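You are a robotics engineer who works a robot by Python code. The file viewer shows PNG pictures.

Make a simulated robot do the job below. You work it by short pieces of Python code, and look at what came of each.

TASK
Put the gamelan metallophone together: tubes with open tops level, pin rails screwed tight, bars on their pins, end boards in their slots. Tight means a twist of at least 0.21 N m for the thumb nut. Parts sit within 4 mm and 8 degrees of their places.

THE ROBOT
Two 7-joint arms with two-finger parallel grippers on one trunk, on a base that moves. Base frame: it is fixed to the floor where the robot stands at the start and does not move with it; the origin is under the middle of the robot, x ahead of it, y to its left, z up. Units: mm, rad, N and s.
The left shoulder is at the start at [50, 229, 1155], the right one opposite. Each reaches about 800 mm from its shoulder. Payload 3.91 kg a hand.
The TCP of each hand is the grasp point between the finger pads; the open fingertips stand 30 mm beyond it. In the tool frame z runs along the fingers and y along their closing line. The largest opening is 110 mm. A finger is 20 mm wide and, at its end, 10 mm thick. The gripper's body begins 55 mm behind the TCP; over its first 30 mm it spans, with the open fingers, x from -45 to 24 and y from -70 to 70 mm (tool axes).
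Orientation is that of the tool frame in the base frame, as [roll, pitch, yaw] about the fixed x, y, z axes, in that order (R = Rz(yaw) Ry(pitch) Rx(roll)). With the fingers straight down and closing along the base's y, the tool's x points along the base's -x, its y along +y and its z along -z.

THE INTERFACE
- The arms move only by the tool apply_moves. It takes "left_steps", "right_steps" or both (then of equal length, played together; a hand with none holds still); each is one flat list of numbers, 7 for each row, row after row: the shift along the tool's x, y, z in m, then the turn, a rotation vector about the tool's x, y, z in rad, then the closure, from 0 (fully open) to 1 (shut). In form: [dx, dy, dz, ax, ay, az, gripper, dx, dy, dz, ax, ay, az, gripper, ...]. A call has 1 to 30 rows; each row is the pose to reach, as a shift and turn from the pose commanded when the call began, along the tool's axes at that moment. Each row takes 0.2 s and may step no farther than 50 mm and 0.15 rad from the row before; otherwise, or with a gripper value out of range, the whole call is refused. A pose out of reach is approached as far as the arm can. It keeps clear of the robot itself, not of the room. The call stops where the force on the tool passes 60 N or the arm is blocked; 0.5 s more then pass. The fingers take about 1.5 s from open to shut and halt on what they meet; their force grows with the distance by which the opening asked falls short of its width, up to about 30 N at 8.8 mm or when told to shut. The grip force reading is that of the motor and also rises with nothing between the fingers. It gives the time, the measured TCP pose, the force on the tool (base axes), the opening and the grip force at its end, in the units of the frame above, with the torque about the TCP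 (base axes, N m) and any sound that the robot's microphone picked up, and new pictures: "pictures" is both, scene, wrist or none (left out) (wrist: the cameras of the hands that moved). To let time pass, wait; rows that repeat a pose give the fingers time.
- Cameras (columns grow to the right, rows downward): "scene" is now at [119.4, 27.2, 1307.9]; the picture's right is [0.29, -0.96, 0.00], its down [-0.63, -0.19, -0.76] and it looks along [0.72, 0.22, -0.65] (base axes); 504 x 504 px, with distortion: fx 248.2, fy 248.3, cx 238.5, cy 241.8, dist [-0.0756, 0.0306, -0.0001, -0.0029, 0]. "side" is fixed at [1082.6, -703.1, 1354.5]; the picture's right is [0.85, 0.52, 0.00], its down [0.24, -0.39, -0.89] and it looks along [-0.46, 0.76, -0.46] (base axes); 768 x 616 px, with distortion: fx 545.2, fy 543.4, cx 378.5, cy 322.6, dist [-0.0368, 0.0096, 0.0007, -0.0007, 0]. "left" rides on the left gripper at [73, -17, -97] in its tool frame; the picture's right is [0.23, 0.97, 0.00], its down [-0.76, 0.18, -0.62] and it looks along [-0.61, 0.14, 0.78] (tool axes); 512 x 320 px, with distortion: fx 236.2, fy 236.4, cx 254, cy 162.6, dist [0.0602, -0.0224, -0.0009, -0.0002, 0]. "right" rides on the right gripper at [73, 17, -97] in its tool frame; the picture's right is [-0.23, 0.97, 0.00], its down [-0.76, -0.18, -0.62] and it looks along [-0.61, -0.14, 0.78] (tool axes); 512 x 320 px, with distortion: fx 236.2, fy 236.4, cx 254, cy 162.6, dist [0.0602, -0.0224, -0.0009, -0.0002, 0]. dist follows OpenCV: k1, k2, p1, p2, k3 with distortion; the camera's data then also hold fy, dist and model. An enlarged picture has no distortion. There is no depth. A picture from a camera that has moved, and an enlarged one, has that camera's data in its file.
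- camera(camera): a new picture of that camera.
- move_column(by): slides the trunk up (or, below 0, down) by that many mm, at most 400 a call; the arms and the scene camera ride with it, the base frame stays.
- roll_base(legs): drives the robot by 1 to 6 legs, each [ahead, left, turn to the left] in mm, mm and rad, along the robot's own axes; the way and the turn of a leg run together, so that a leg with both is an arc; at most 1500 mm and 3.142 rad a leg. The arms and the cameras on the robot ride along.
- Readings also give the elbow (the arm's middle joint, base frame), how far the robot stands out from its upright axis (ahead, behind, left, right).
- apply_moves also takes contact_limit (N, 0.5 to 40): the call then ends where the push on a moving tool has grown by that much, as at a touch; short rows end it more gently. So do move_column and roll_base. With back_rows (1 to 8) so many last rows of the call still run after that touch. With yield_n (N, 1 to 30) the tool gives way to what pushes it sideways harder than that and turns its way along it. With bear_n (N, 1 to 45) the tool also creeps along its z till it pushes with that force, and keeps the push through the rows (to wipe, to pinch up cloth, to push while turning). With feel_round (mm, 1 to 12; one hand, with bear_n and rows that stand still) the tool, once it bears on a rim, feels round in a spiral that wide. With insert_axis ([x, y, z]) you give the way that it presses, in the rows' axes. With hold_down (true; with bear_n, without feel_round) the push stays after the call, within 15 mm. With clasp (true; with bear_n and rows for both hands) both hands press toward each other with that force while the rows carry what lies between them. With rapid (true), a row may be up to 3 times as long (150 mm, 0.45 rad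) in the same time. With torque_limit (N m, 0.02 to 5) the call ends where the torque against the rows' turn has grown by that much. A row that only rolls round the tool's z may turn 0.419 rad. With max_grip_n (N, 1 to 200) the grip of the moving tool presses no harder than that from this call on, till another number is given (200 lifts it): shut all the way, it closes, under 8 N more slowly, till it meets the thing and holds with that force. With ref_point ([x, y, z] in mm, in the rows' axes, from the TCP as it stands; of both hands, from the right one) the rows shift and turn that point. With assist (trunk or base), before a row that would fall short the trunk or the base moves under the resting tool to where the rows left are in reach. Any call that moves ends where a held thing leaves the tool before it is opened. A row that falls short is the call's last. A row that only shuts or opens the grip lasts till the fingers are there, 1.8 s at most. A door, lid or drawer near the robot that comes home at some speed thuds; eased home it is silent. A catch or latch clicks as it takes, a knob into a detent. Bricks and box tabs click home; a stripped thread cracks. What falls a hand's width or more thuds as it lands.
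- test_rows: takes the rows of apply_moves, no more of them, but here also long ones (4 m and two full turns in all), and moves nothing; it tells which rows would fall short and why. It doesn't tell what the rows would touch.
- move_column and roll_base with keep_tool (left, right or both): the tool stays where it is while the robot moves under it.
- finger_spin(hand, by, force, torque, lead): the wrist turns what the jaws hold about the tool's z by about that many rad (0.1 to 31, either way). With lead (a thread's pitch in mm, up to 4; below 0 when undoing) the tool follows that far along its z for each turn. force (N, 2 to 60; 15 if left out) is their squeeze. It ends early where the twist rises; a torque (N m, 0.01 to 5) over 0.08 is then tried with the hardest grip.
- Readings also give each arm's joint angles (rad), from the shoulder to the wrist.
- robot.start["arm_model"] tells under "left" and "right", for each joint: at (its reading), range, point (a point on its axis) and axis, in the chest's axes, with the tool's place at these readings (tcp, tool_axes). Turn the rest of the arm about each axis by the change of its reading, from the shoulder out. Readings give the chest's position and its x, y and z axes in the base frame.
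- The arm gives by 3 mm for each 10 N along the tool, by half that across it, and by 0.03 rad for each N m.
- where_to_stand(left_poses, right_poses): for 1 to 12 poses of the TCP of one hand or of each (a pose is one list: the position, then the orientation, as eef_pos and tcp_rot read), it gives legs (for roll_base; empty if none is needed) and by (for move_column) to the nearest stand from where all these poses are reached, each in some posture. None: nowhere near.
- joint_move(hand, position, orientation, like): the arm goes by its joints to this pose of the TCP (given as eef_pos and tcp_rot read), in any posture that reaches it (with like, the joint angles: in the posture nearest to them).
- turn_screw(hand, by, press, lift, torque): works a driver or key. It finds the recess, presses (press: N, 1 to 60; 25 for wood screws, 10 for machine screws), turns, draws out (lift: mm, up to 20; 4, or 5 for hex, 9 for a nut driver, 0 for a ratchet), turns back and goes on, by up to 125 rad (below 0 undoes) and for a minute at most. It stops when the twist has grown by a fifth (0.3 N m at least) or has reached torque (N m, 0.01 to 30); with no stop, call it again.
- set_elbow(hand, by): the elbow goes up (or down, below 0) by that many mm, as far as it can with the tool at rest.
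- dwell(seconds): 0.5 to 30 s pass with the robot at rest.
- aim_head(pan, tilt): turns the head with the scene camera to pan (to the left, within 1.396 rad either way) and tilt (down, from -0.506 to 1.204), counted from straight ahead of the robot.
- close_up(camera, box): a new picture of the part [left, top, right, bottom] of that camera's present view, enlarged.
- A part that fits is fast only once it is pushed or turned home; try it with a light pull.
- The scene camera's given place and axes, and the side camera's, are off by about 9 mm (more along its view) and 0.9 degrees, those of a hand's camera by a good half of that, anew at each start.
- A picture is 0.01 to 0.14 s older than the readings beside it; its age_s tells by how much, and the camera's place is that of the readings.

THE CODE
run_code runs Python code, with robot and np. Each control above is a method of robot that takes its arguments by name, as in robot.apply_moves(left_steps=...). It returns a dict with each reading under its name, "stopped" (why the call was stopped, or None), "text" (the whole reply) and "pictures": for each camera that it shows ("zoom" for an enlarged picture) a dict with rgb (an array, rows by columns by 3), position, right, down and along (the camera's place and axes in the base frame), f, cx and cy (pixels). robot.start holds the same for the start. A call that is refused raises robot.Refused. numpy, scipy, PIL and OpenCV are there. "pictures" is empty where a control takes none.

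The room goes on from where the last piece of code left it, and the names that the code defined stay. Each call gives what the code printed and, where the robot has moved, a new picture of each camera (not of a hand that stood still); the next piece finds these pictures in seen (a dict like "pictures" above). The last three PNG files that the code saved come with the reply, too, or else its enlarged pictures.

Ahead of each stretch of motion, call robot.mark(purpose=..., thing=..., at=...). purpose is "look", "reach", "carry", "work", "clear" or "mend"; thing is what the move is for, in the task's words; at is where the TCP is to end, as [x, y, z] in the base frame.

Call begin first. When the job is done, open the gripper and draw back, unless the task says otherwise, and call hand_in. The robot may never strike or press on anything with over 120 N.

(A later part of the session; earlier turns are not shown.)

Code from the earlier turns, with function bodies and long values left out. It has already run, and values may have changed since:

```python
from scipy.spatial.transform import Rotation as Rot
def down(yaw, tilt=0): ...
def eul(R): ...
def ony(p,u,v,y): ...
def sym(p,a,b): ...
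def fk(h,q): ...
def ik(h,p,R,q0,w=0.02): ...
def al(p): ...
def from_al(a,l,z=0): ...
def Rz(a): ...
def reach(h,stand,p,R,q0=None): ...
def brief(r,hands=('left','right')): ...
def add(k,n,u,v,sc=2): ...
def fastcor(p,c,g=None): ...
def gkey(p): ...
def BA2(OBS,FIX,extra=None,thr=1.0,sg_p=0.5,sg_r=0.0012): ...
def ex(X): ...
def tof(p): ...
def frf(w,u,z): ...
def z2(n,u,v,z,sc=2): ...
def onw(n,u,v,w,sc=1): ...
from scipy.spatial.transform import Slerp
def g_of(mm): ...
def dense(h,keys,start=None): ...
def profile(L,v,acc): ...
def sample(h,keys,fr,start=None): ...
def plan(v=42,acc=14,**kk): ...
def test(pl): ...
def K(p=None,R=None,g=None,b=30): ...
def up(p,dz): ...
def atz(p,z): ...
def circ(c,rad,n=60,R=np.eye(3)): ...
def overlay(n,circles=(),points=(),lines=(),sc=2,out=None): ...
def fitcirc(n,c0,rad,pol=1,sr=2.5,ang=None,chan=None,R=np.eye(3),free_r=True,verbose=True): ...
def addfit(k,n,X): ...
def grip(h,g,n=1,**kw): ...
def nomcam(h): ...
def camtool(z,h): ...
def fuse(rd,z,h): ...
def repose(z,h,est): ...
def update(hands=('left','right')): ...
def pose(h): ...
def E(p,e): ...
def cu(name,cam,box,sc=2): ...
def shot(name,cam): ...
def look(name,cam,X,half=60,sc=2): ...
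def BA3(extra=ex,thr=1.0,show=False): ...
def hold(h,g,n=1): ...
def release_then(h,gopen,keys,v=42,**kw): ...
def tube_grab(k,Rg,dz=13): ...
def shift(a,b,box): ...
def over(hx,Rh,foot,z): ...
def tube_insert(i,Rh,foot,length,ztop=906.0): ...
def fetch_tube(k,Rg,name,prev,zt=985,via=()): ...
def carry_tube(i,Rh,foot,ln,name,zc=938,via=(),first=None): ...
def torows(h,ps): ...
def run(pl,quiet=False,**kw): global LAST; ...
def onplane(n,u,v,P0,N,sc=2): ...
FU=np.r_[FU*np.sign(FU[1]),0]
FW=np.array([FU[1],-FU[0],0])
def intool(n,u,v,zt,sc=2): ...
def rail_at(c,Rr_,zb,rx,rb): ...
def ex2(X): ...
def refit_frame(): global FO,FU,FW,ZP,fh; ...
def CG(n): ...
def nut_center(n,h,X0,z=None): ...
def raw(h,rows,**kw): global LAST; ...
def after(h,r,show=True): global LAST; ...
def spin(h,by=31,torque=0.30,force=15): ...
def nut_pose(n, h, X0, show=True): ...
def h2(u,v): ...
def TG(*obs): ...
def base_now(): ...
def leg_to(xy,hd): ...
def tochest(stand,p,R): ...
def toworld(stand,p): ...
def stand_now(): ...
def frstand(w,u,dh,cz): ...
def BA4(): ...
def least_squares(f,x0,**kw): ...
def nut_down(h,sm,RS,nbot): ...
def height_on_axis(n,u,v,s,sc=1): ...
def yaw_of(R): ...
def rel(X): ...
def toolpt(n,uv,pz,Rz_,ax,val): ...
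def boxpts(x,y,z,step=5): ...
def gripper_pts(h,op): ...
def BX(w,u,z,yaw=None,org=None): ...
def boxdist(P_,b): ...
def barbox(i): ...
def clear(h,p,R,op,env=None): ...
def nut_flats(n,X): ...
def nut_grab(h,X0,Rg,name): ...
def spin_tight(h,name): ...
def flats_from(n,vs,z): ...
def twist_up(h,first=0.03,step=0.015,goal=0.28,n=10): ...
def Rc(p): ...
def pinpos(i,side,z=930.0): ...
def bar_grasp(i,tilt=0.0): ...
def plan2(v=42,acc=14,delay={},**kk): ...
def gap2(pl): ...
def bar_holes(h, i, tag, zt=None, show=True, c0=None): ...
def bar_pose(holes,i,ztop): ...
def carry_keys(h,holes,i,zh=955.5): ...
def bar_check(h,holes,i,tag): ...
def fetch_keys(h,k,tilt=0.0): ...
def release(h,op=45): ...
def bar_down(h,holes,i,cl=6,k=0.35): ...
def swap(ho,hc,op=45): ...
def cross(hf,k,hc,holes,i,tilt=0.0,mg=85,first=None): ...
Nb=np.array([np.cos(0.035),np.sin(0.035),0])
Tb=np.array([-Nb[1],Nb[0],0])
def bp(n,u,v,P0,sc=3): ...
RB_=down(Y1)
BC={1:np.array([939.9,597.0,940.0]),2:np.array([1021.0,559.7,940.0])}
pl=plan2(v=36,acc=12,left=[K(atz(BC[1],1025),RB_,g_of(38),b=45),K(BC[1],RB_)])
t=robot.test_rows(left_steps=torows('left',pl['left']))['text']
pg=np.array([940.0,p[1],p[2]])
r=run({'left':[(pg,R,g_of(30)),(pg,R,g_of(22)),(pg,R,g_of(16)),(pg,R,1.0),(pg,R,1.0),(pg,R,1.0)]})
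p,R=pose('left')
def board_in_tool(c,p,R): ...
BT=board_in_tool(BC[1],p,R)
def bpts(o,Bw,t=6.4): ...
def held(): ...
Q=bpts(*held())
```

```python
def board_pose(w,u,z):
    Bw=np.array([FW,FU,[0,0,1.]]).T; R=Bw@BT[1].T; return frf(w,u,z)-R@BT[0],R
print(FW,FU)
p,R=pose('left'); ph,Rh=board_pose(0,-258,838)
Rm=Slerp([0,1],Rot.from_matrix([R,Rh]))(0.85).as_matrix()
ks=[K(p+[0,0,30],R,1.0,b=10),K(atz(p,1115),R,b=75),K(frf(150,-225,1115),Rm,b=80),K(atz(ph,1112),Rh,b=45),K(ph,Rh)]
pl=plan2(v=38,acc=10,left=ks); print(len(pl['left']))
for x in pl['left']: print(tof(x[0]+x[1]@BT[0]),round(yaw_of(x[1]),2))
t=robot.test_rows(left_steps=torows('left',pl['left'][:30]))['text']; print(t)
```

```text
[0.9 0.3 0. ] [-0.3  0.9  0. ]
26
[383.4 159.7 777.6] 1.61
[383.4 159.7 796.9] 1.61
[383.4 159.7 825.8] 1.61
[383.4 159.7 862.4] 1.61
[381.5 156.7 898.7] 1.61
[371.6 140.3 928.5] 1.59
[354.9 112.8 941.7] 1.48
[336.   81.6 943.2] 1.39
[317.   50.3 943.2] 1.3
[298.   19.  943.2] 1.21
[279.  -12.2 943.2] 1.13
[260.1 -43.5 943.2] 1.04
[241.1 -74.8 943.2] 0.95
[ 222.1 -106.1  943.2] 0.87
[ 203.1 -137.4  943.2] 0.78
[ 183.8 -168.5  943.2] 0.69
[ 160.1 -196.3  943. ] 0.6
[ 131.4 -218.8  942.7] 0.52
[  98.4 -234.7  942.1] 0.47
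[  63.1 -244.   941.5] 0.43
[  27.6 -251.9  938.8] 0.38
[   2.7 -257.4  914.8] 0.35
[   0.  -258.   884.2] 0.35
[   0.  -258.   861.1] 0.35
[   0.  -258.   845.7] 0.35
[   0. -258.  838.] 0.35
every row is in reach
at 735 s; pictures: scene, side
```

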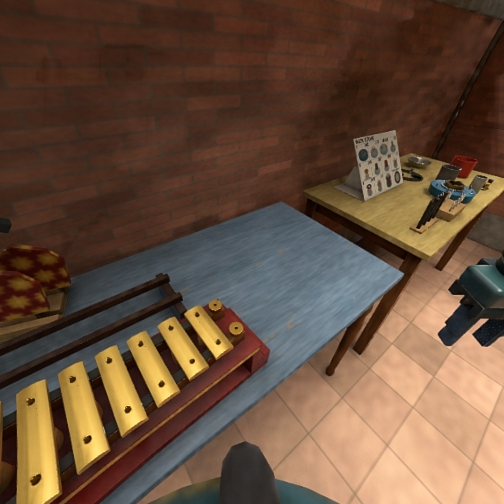

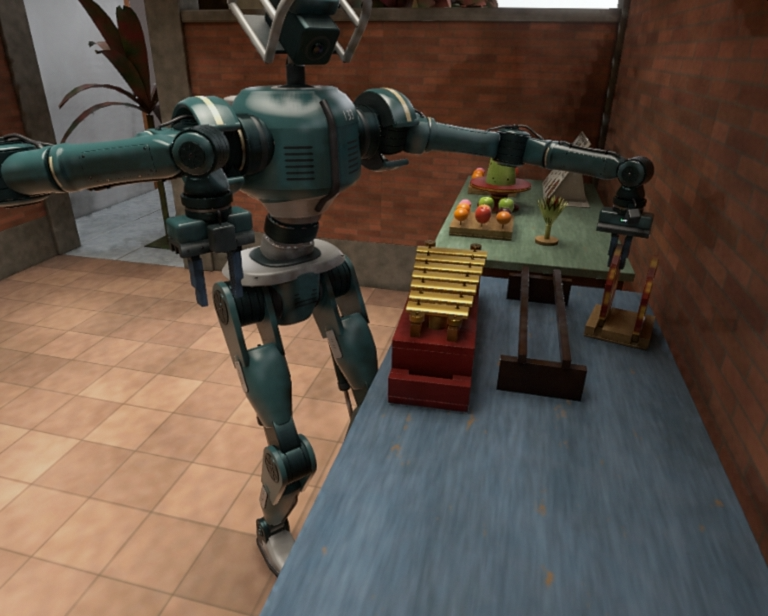

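```python
p,R=pose('left'); ph,Rh=board_pose(0,-261,838)
ks=[K(p+[0,0,30],R,1.0,b=10),K(atz(p,1115),R,b=75),K(frf(150,-245,1115),Rm,b=80),K(atz(ph,1112),Rh,b=45),K(ph,Rh)]
pl=plan2(v=38,acc=10,left=ks); print(len(pl['left']))
robot.mark(purpose='carry',thing='end board into its slot',at=list(map(float,board_pose(0,-252.7,781.5)[0])))
r=run(pl)
def show_board(tag,sgn):
    o,Bw=held(); print('tenon',tof(o),'axes err',(Rot.from_matrix(np.array([FW,FU,[0,0,1.]])@Bw).as_rotvec()*1000).round(1))
    Q=bpts(o,Bw); S_=[frf(w,sgn*u,819.4) for w in(-41.3,41.3) for u in(245,260.4)]+[frf(w,sgn*279.5,819.4) for w in(-74.5,74.5)]+[frf(w,sgn*244.6,879.4) for w in(-74.5,74.5)]
    P_=list(Q.values())+S_
    look(tag+'w','left',np.array([Q['tFbr'],Q['tNbl']]+S_[:4]),half=50,sc=0); overlay(tag+'w',points=P_,sc=3)
    look(tag+'s','side',np.array([Q['Fbotr'],Q['Nbotr'],Q['tFbr']]+S_[:6]),half=20,sc=0); overlay(tag+'s',points=P_,sc=2)
    look(tag+'c','scene',np.array(list(Q.values())),half=20,sc=0); overlay(tag+'c',points=P_,sc=3)
show_board('h1',-1)
```

```text
26
[left 26 rows t=740.6] at [ 724.4   69.  1008.4] err [ 0.5 -1.1 -1.4] rot err [ 0.5 -1.8  0.7] meas-cmd [ 0.5 -1.1 -1.4  0.5 -1.8  0.7] F [-0.1, -0.5, -2.4] T [0.01, 0.01, 0.01] open 13.9 gf 30.6 q [1.55, 0.18, -1.5, 1.45, 1.54, -1.63, 1.96] cz 1187.1
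  | ['stops so far: 2']
tenon [   0.4 -262.2  836.6] axes err [-0.2 -1.9  0.7]
at 741 s; pictures: scene, left, side, h1w.png, h1s.png, h1c.png
```

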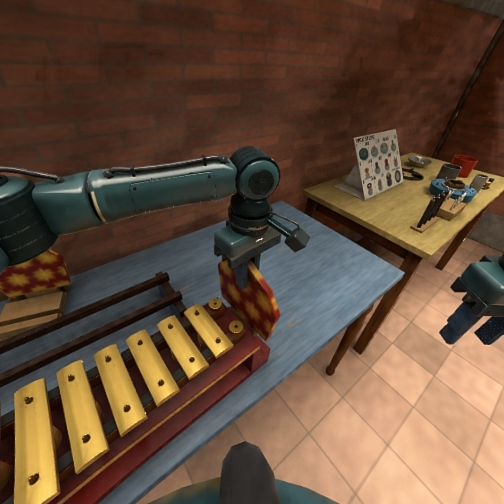

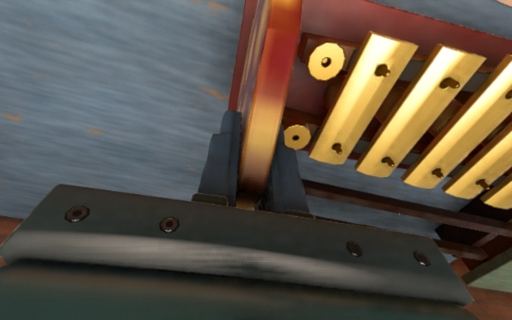

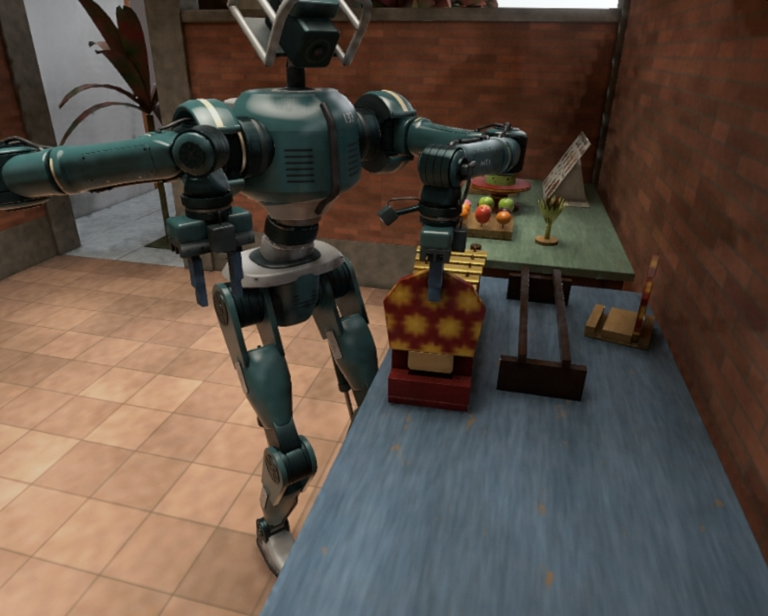

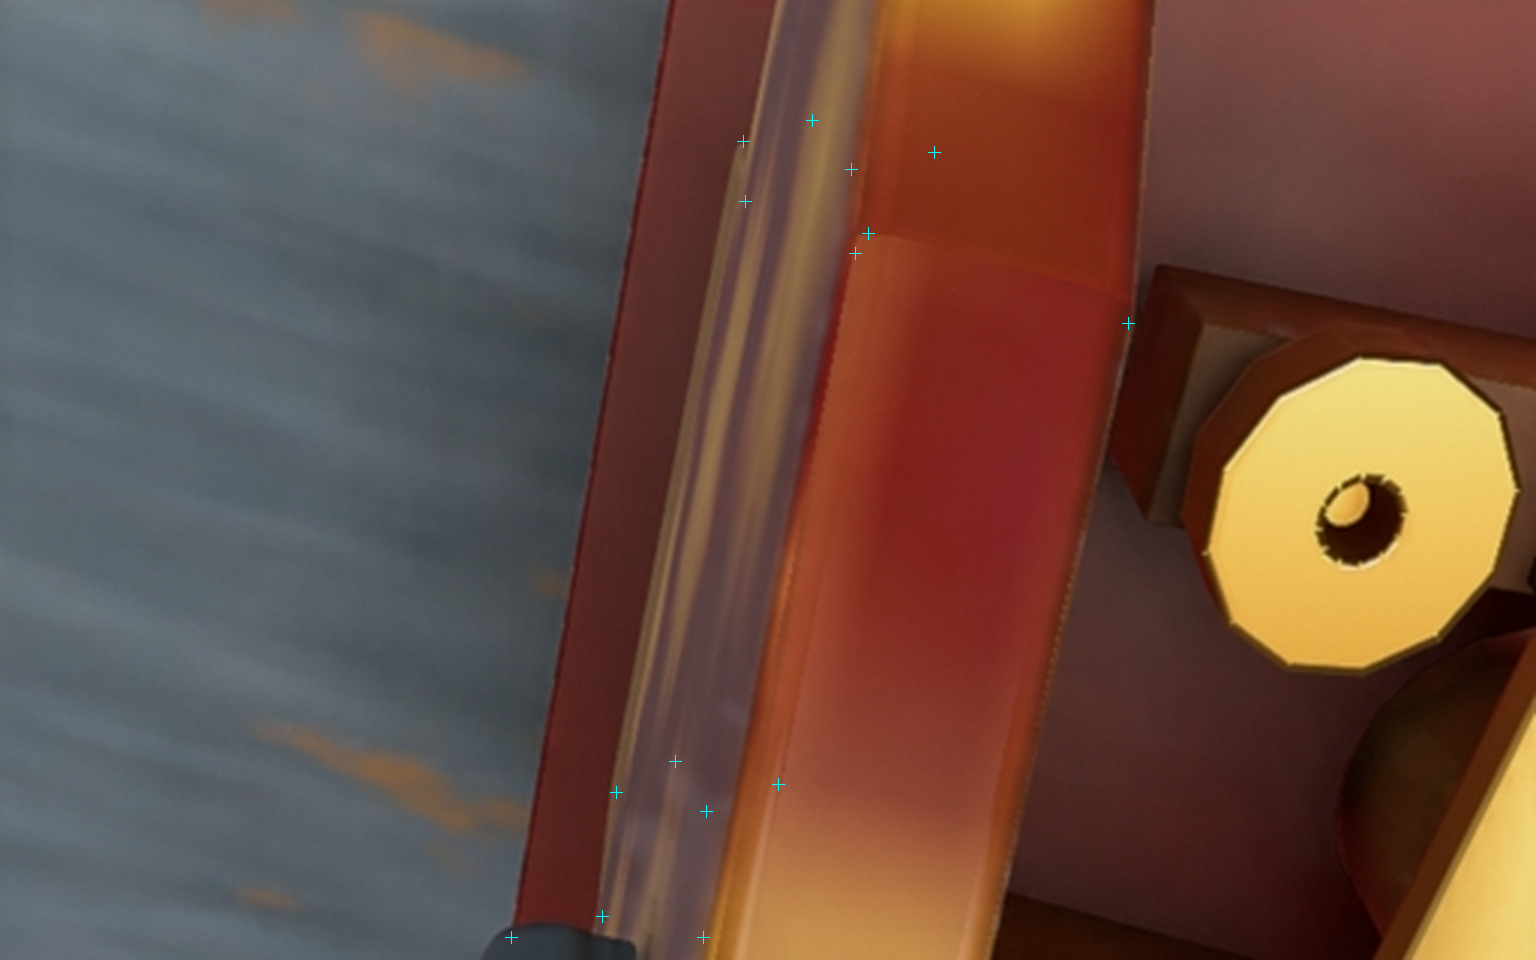

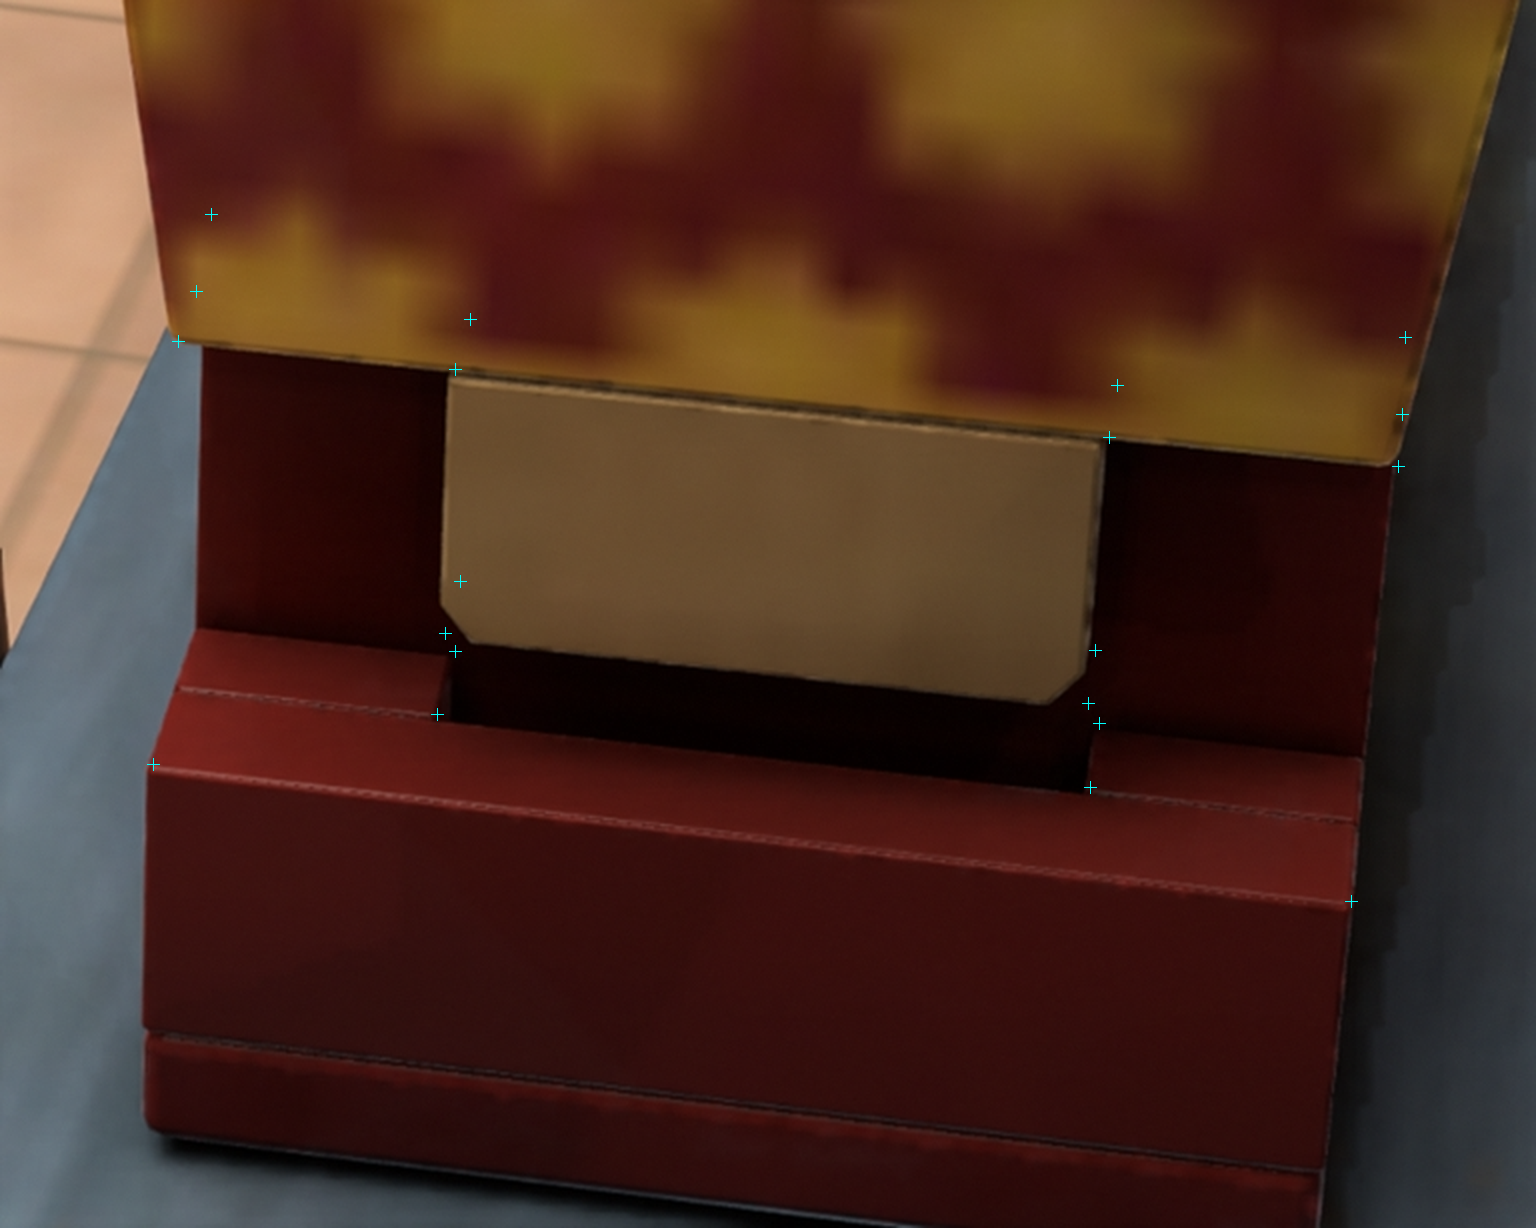

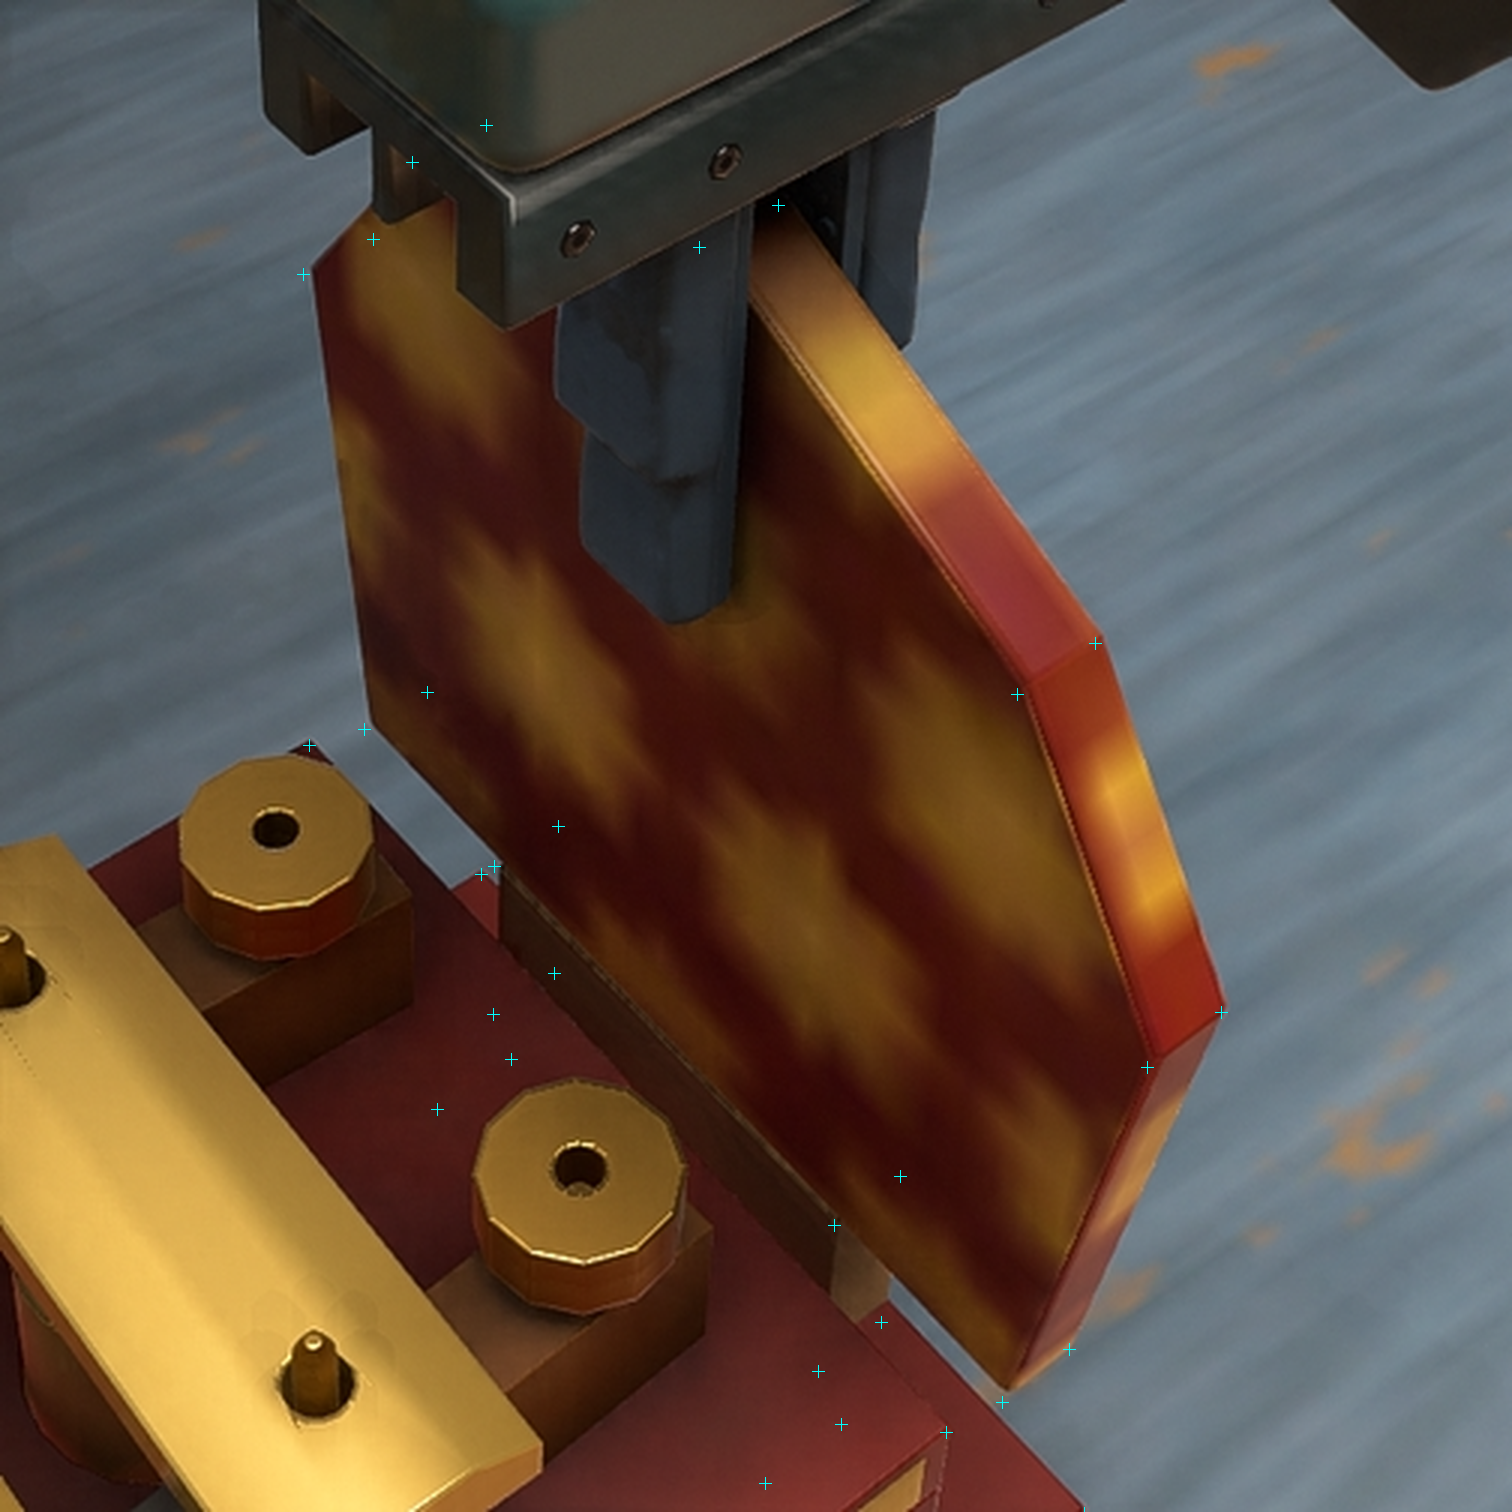

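```python
def board_down(sgn,w0,cl=6,uin=251.9):
    o,_=held(); u0=abs(tof(o)[1]); z0=o[2]
    path=[(u0-3,z0-1),(u0-6.5,z0-3),(uin+0.5,z0-5.5),(uin,828),(uin,824),(uin,820.5),(uin,817),(uin,813),(uin+.2,808.5),(uin+.4,804),(252.5,799.5),(252.5,795),(252.5,790.5),(252.5,786.5),(252.5,784),(252.5,782.3),(252.5,781),(252.5,779.8),(252.5,778.6),(252.5,777.5)]
    r=run({'left':[(*board_pose(w0,sgn*max(u,uin),z),1.0) for u,z in path]},contact_limit=cl)
    return held()[0][2]
zt=board_down(-1,0.3)
show_board('h2',-1)
```

```text
[left 20 rows t=745.0] at [720.7  78.7 954.9] err [-0.6  0.5  5.6] rot err [ 1.4 -0.4 -0.2] meas-cmd [-0.3 -0.3  0.   1.7 -1.8  0.3] F [-0.4, 0.5, -2.2] T [-0.03, 0.04, -0.02] open 13.9 gf 29.7 q [1.47, 0.21, -1.57, 1.49, 1.48, -1.54, 1.97] cz 1186.2
  | ['stops so far: 2', "stopped in row 19 (left hand): the force on the tool changed by as much as was asked; the commanded pose now lies on the row's line, as far along as the tool got"]
tenon [   0.  -251.6  783.1] axes err [ 1.1 -0.9 -0.2]
at 745 s; pictures: scene, left, side, h2w.png, h2s.png, h2c.png
```

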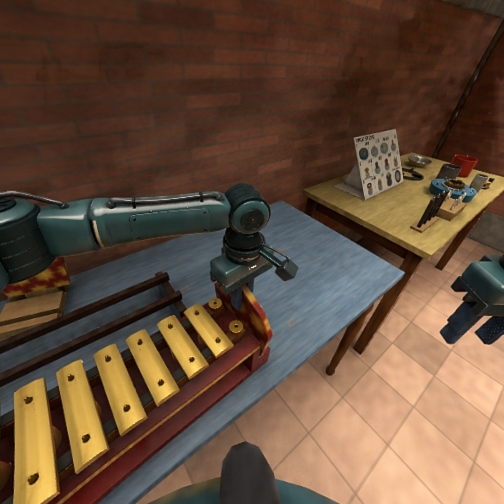

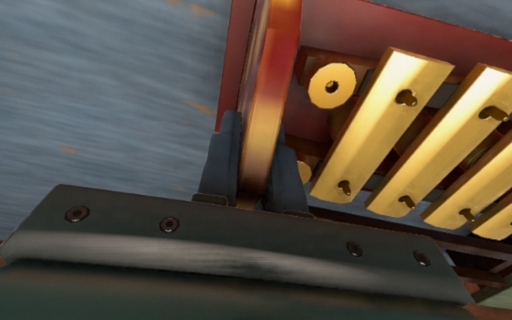

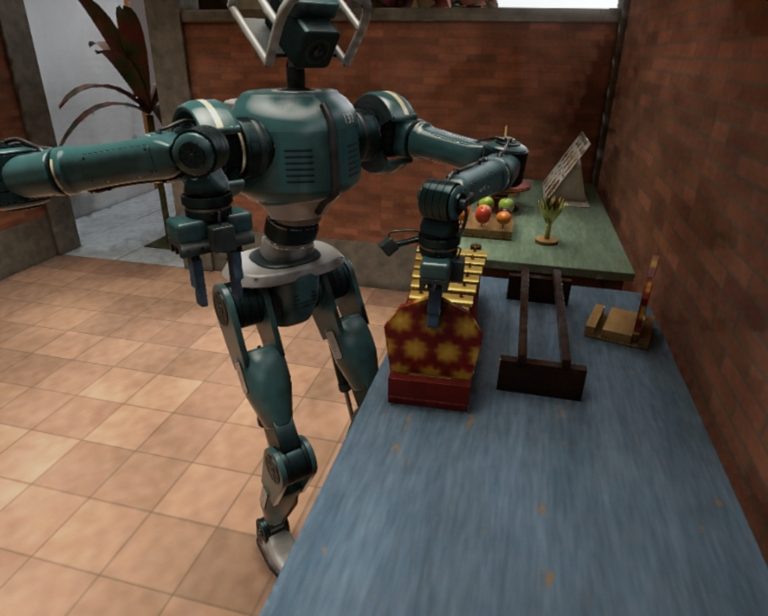

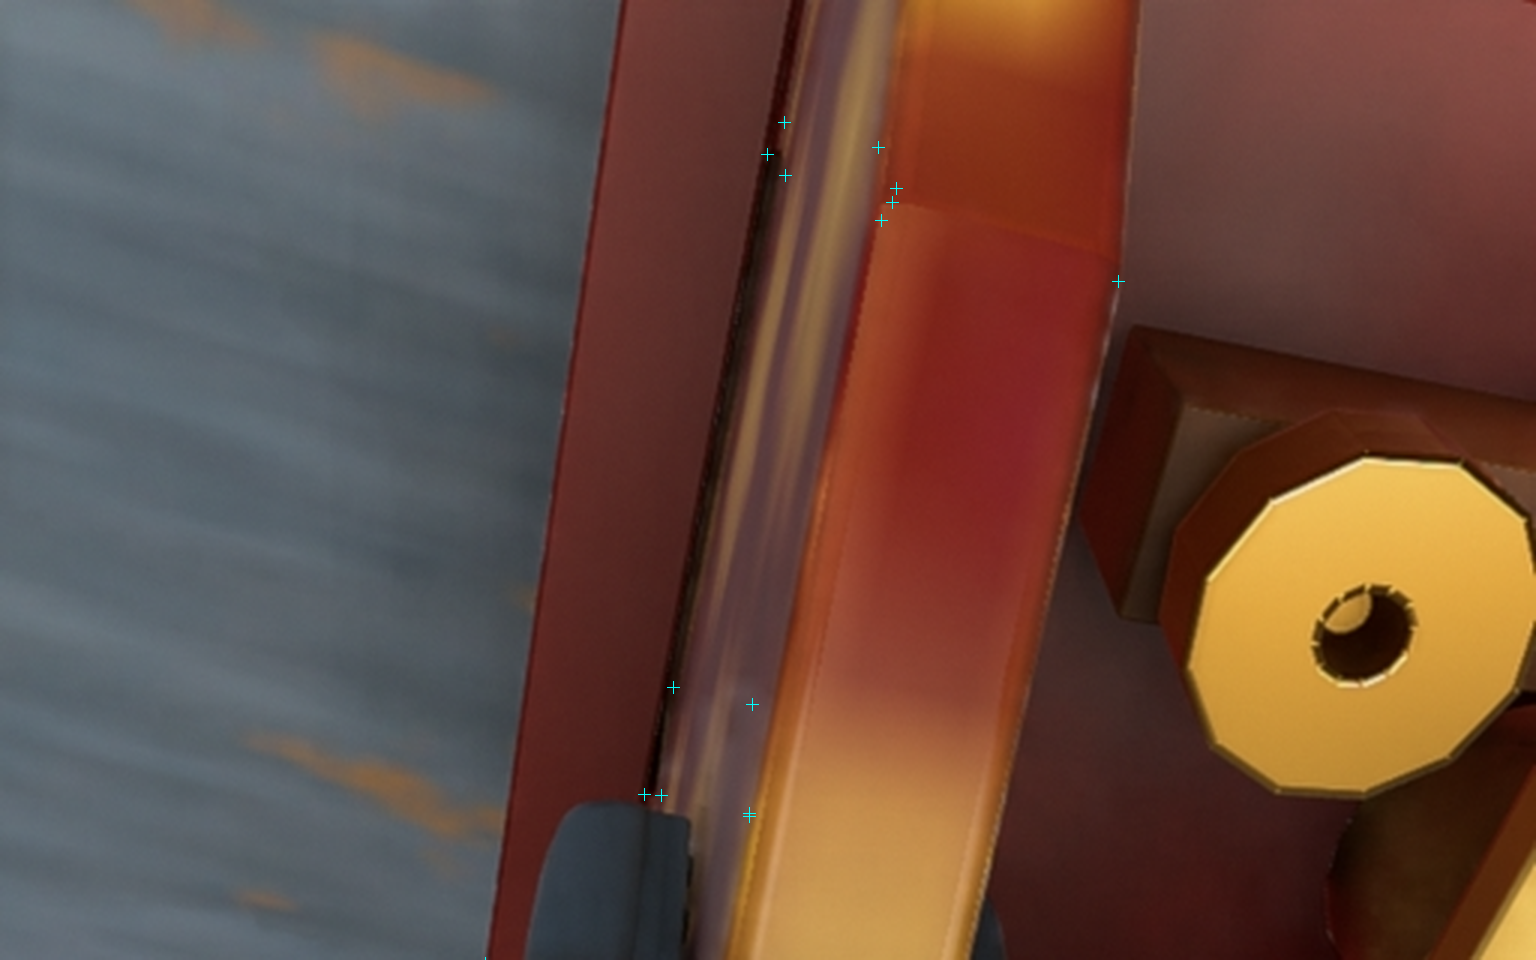

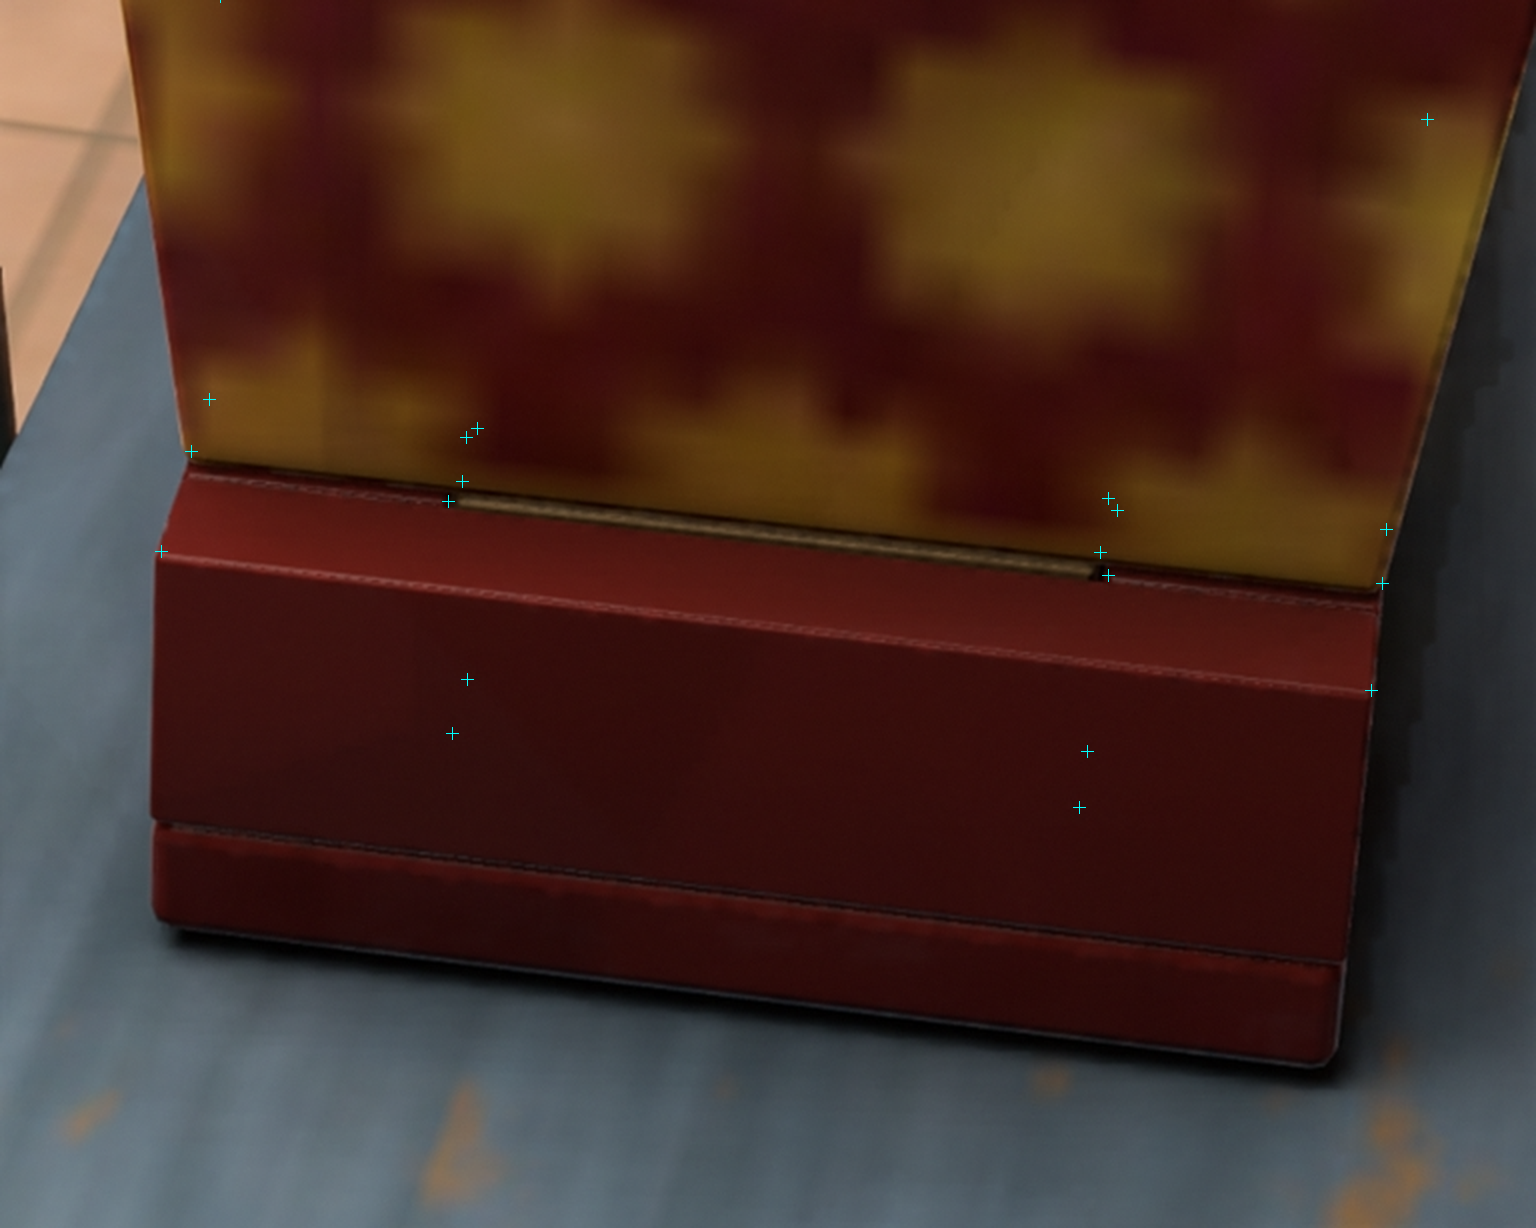

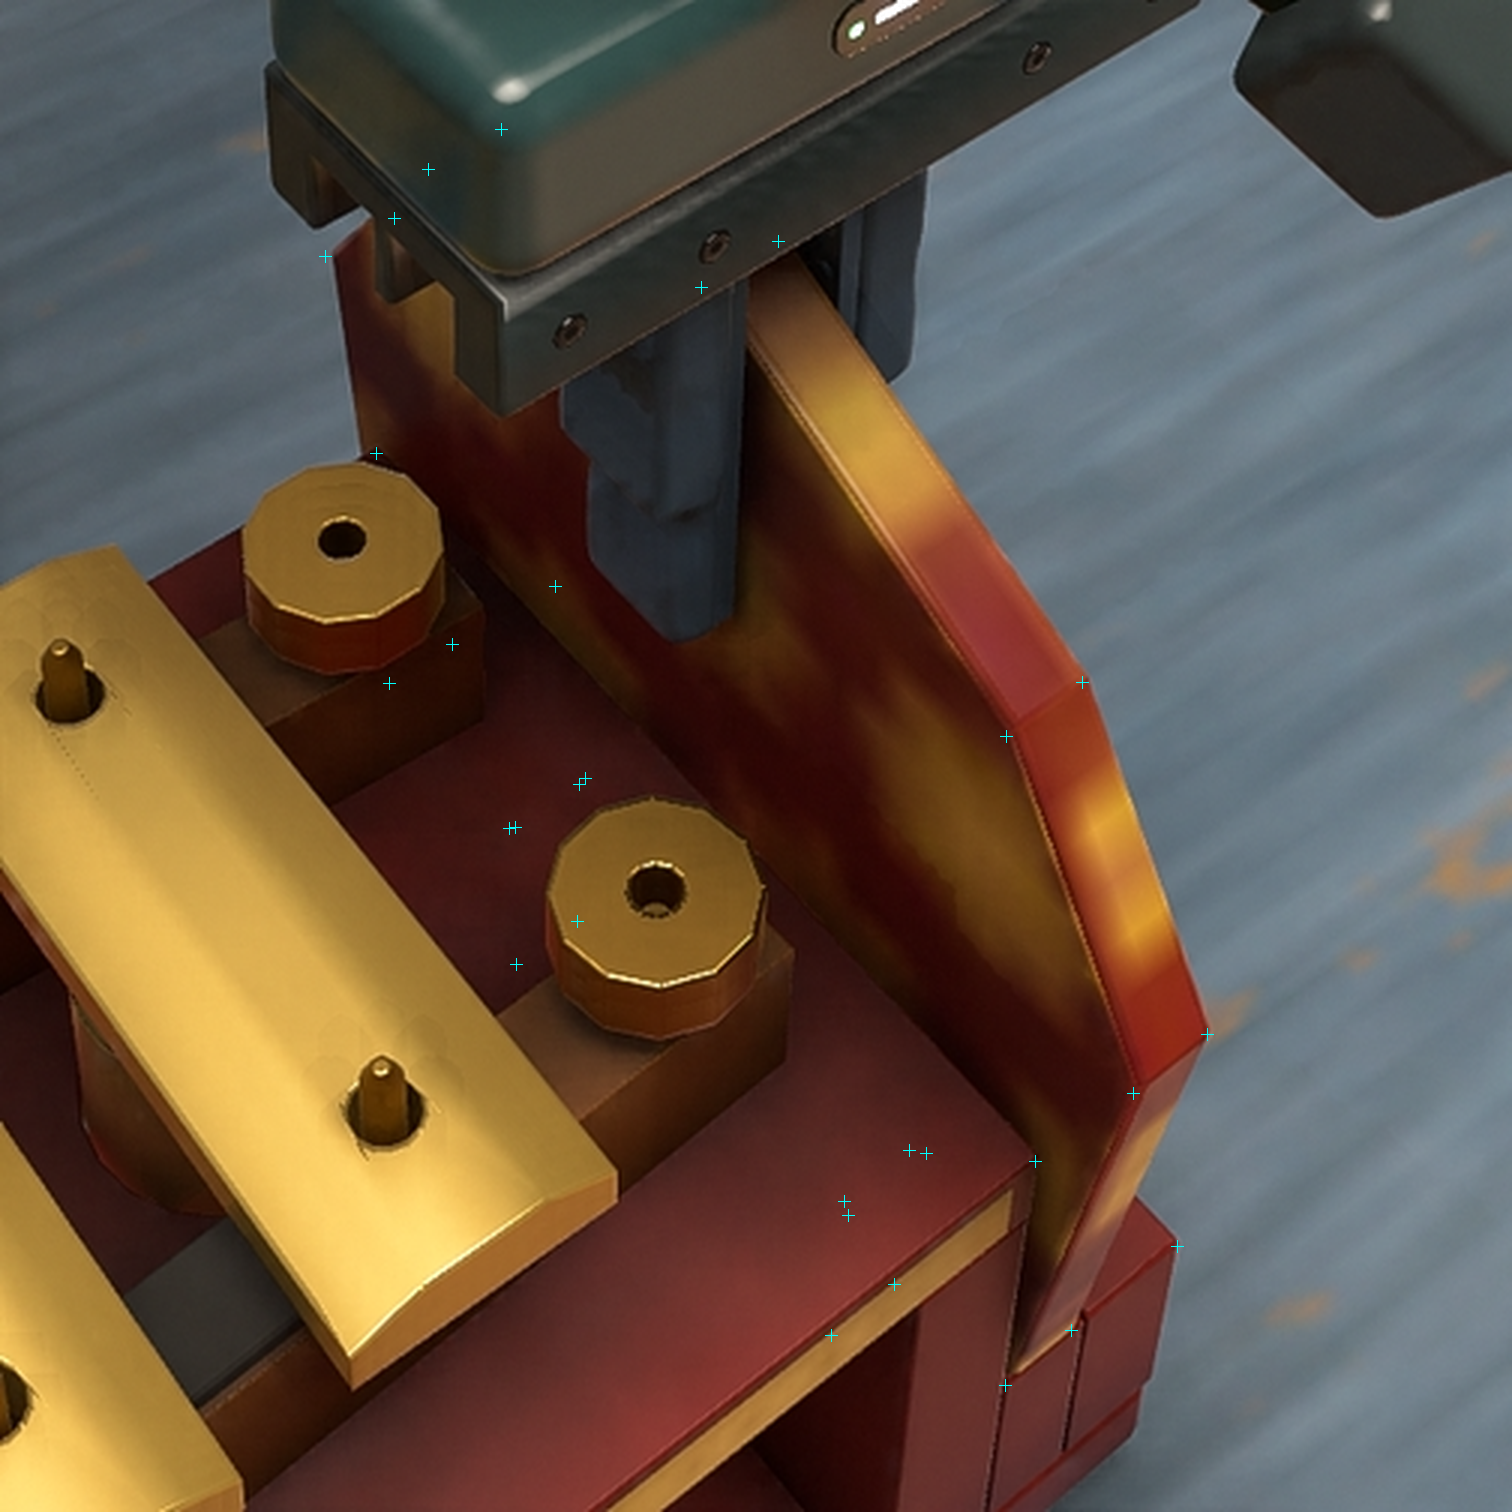

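```python
p,R=pose('left')
robot.mark(purpose='clear',thing='end board',at=list(map(float,atz(p,1040))))
r=run({'left':[(p,R,g_of(30))]})
p,R=pose('left'); X2_=from_al(1050,215,1040); print(tof(X2_))
pl=plan2(v=40,acc=12,left=[K(atz(p,1045),R,g_of(32),b=28),K(X2_,RB_,g_of(38))])
for x in pl['left'][:6]: print(tof(x[0]),round(yaw_of(x[1]),2))
t=robot.test_rows(left_steps=torows('left',pl['left']))['text']; print(t,len(pl['left']))
if t.startswith('every row'):
    robot.mark(purpose='reach',thing='end board',at=list(map(float,BC[2])))
    r=run(pl)
    look('h3s','side',np.array([frf(w,-259,z) for w in(-88,88) for z in(800,980)]),half=20,sc=2);
c0,h0=base_now(); tgt=from_al(327,158,0)
l1=leg_to(tgt,h0); print(l1)
```

```text
[left 1 rows t=745.6] at [720.8  78.6 955. ] err [ 0.1 -0.1  0.1] rot err [-0.1 -0.1 -0.1] meas-cmd [-0.1 -0.3  0.1  1.1 -1.4  0.1] F [0.5, 0.1, -0.6] T [0.01, 0.05, 0.04] open 29.9 gf 0.2 q [1.47, 0.21, -1.57, 1.49, 1.48, -1.54, 1.97] cz 1186.3
  | ['stops so far: 2']
[ 355.5   81.3 1040. ]
[  -0.3 -252.1  966.2] 0.35
[  -0.3 -252.1  988.6] 0.35
[  -0.  -251.9 1022.3] 0.35
[  17.  -235.9 1044.6] 0.41
[  44.3 -210.4 1044.4] 0.51
[  71.6 -184.8 1044. ] 0.6
every row is in reach 18
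[left 18 rows t=749.9] at [ 940.3  514.4 1040.6] err [-0.3  0.6  0.6] rot err [-0.1  3.   3.9] meas-cmd [-0.3  0.6  0.6 -0.1  3.   3.9] F [0.0, -0.1, 0.6] T [-0.03, 0.01, 0.0] open 38.0 gf 0.2 q [1.58, 1.03, -1.44, 1.14, 1.52, -1.7, 2.04] cz 1188.8
  | ['stops so far: 2']
[-26.715940502703074, -1.7606873727315762, 0.0]
at 750 s; pictures: scene, left, side, h3s.png
```

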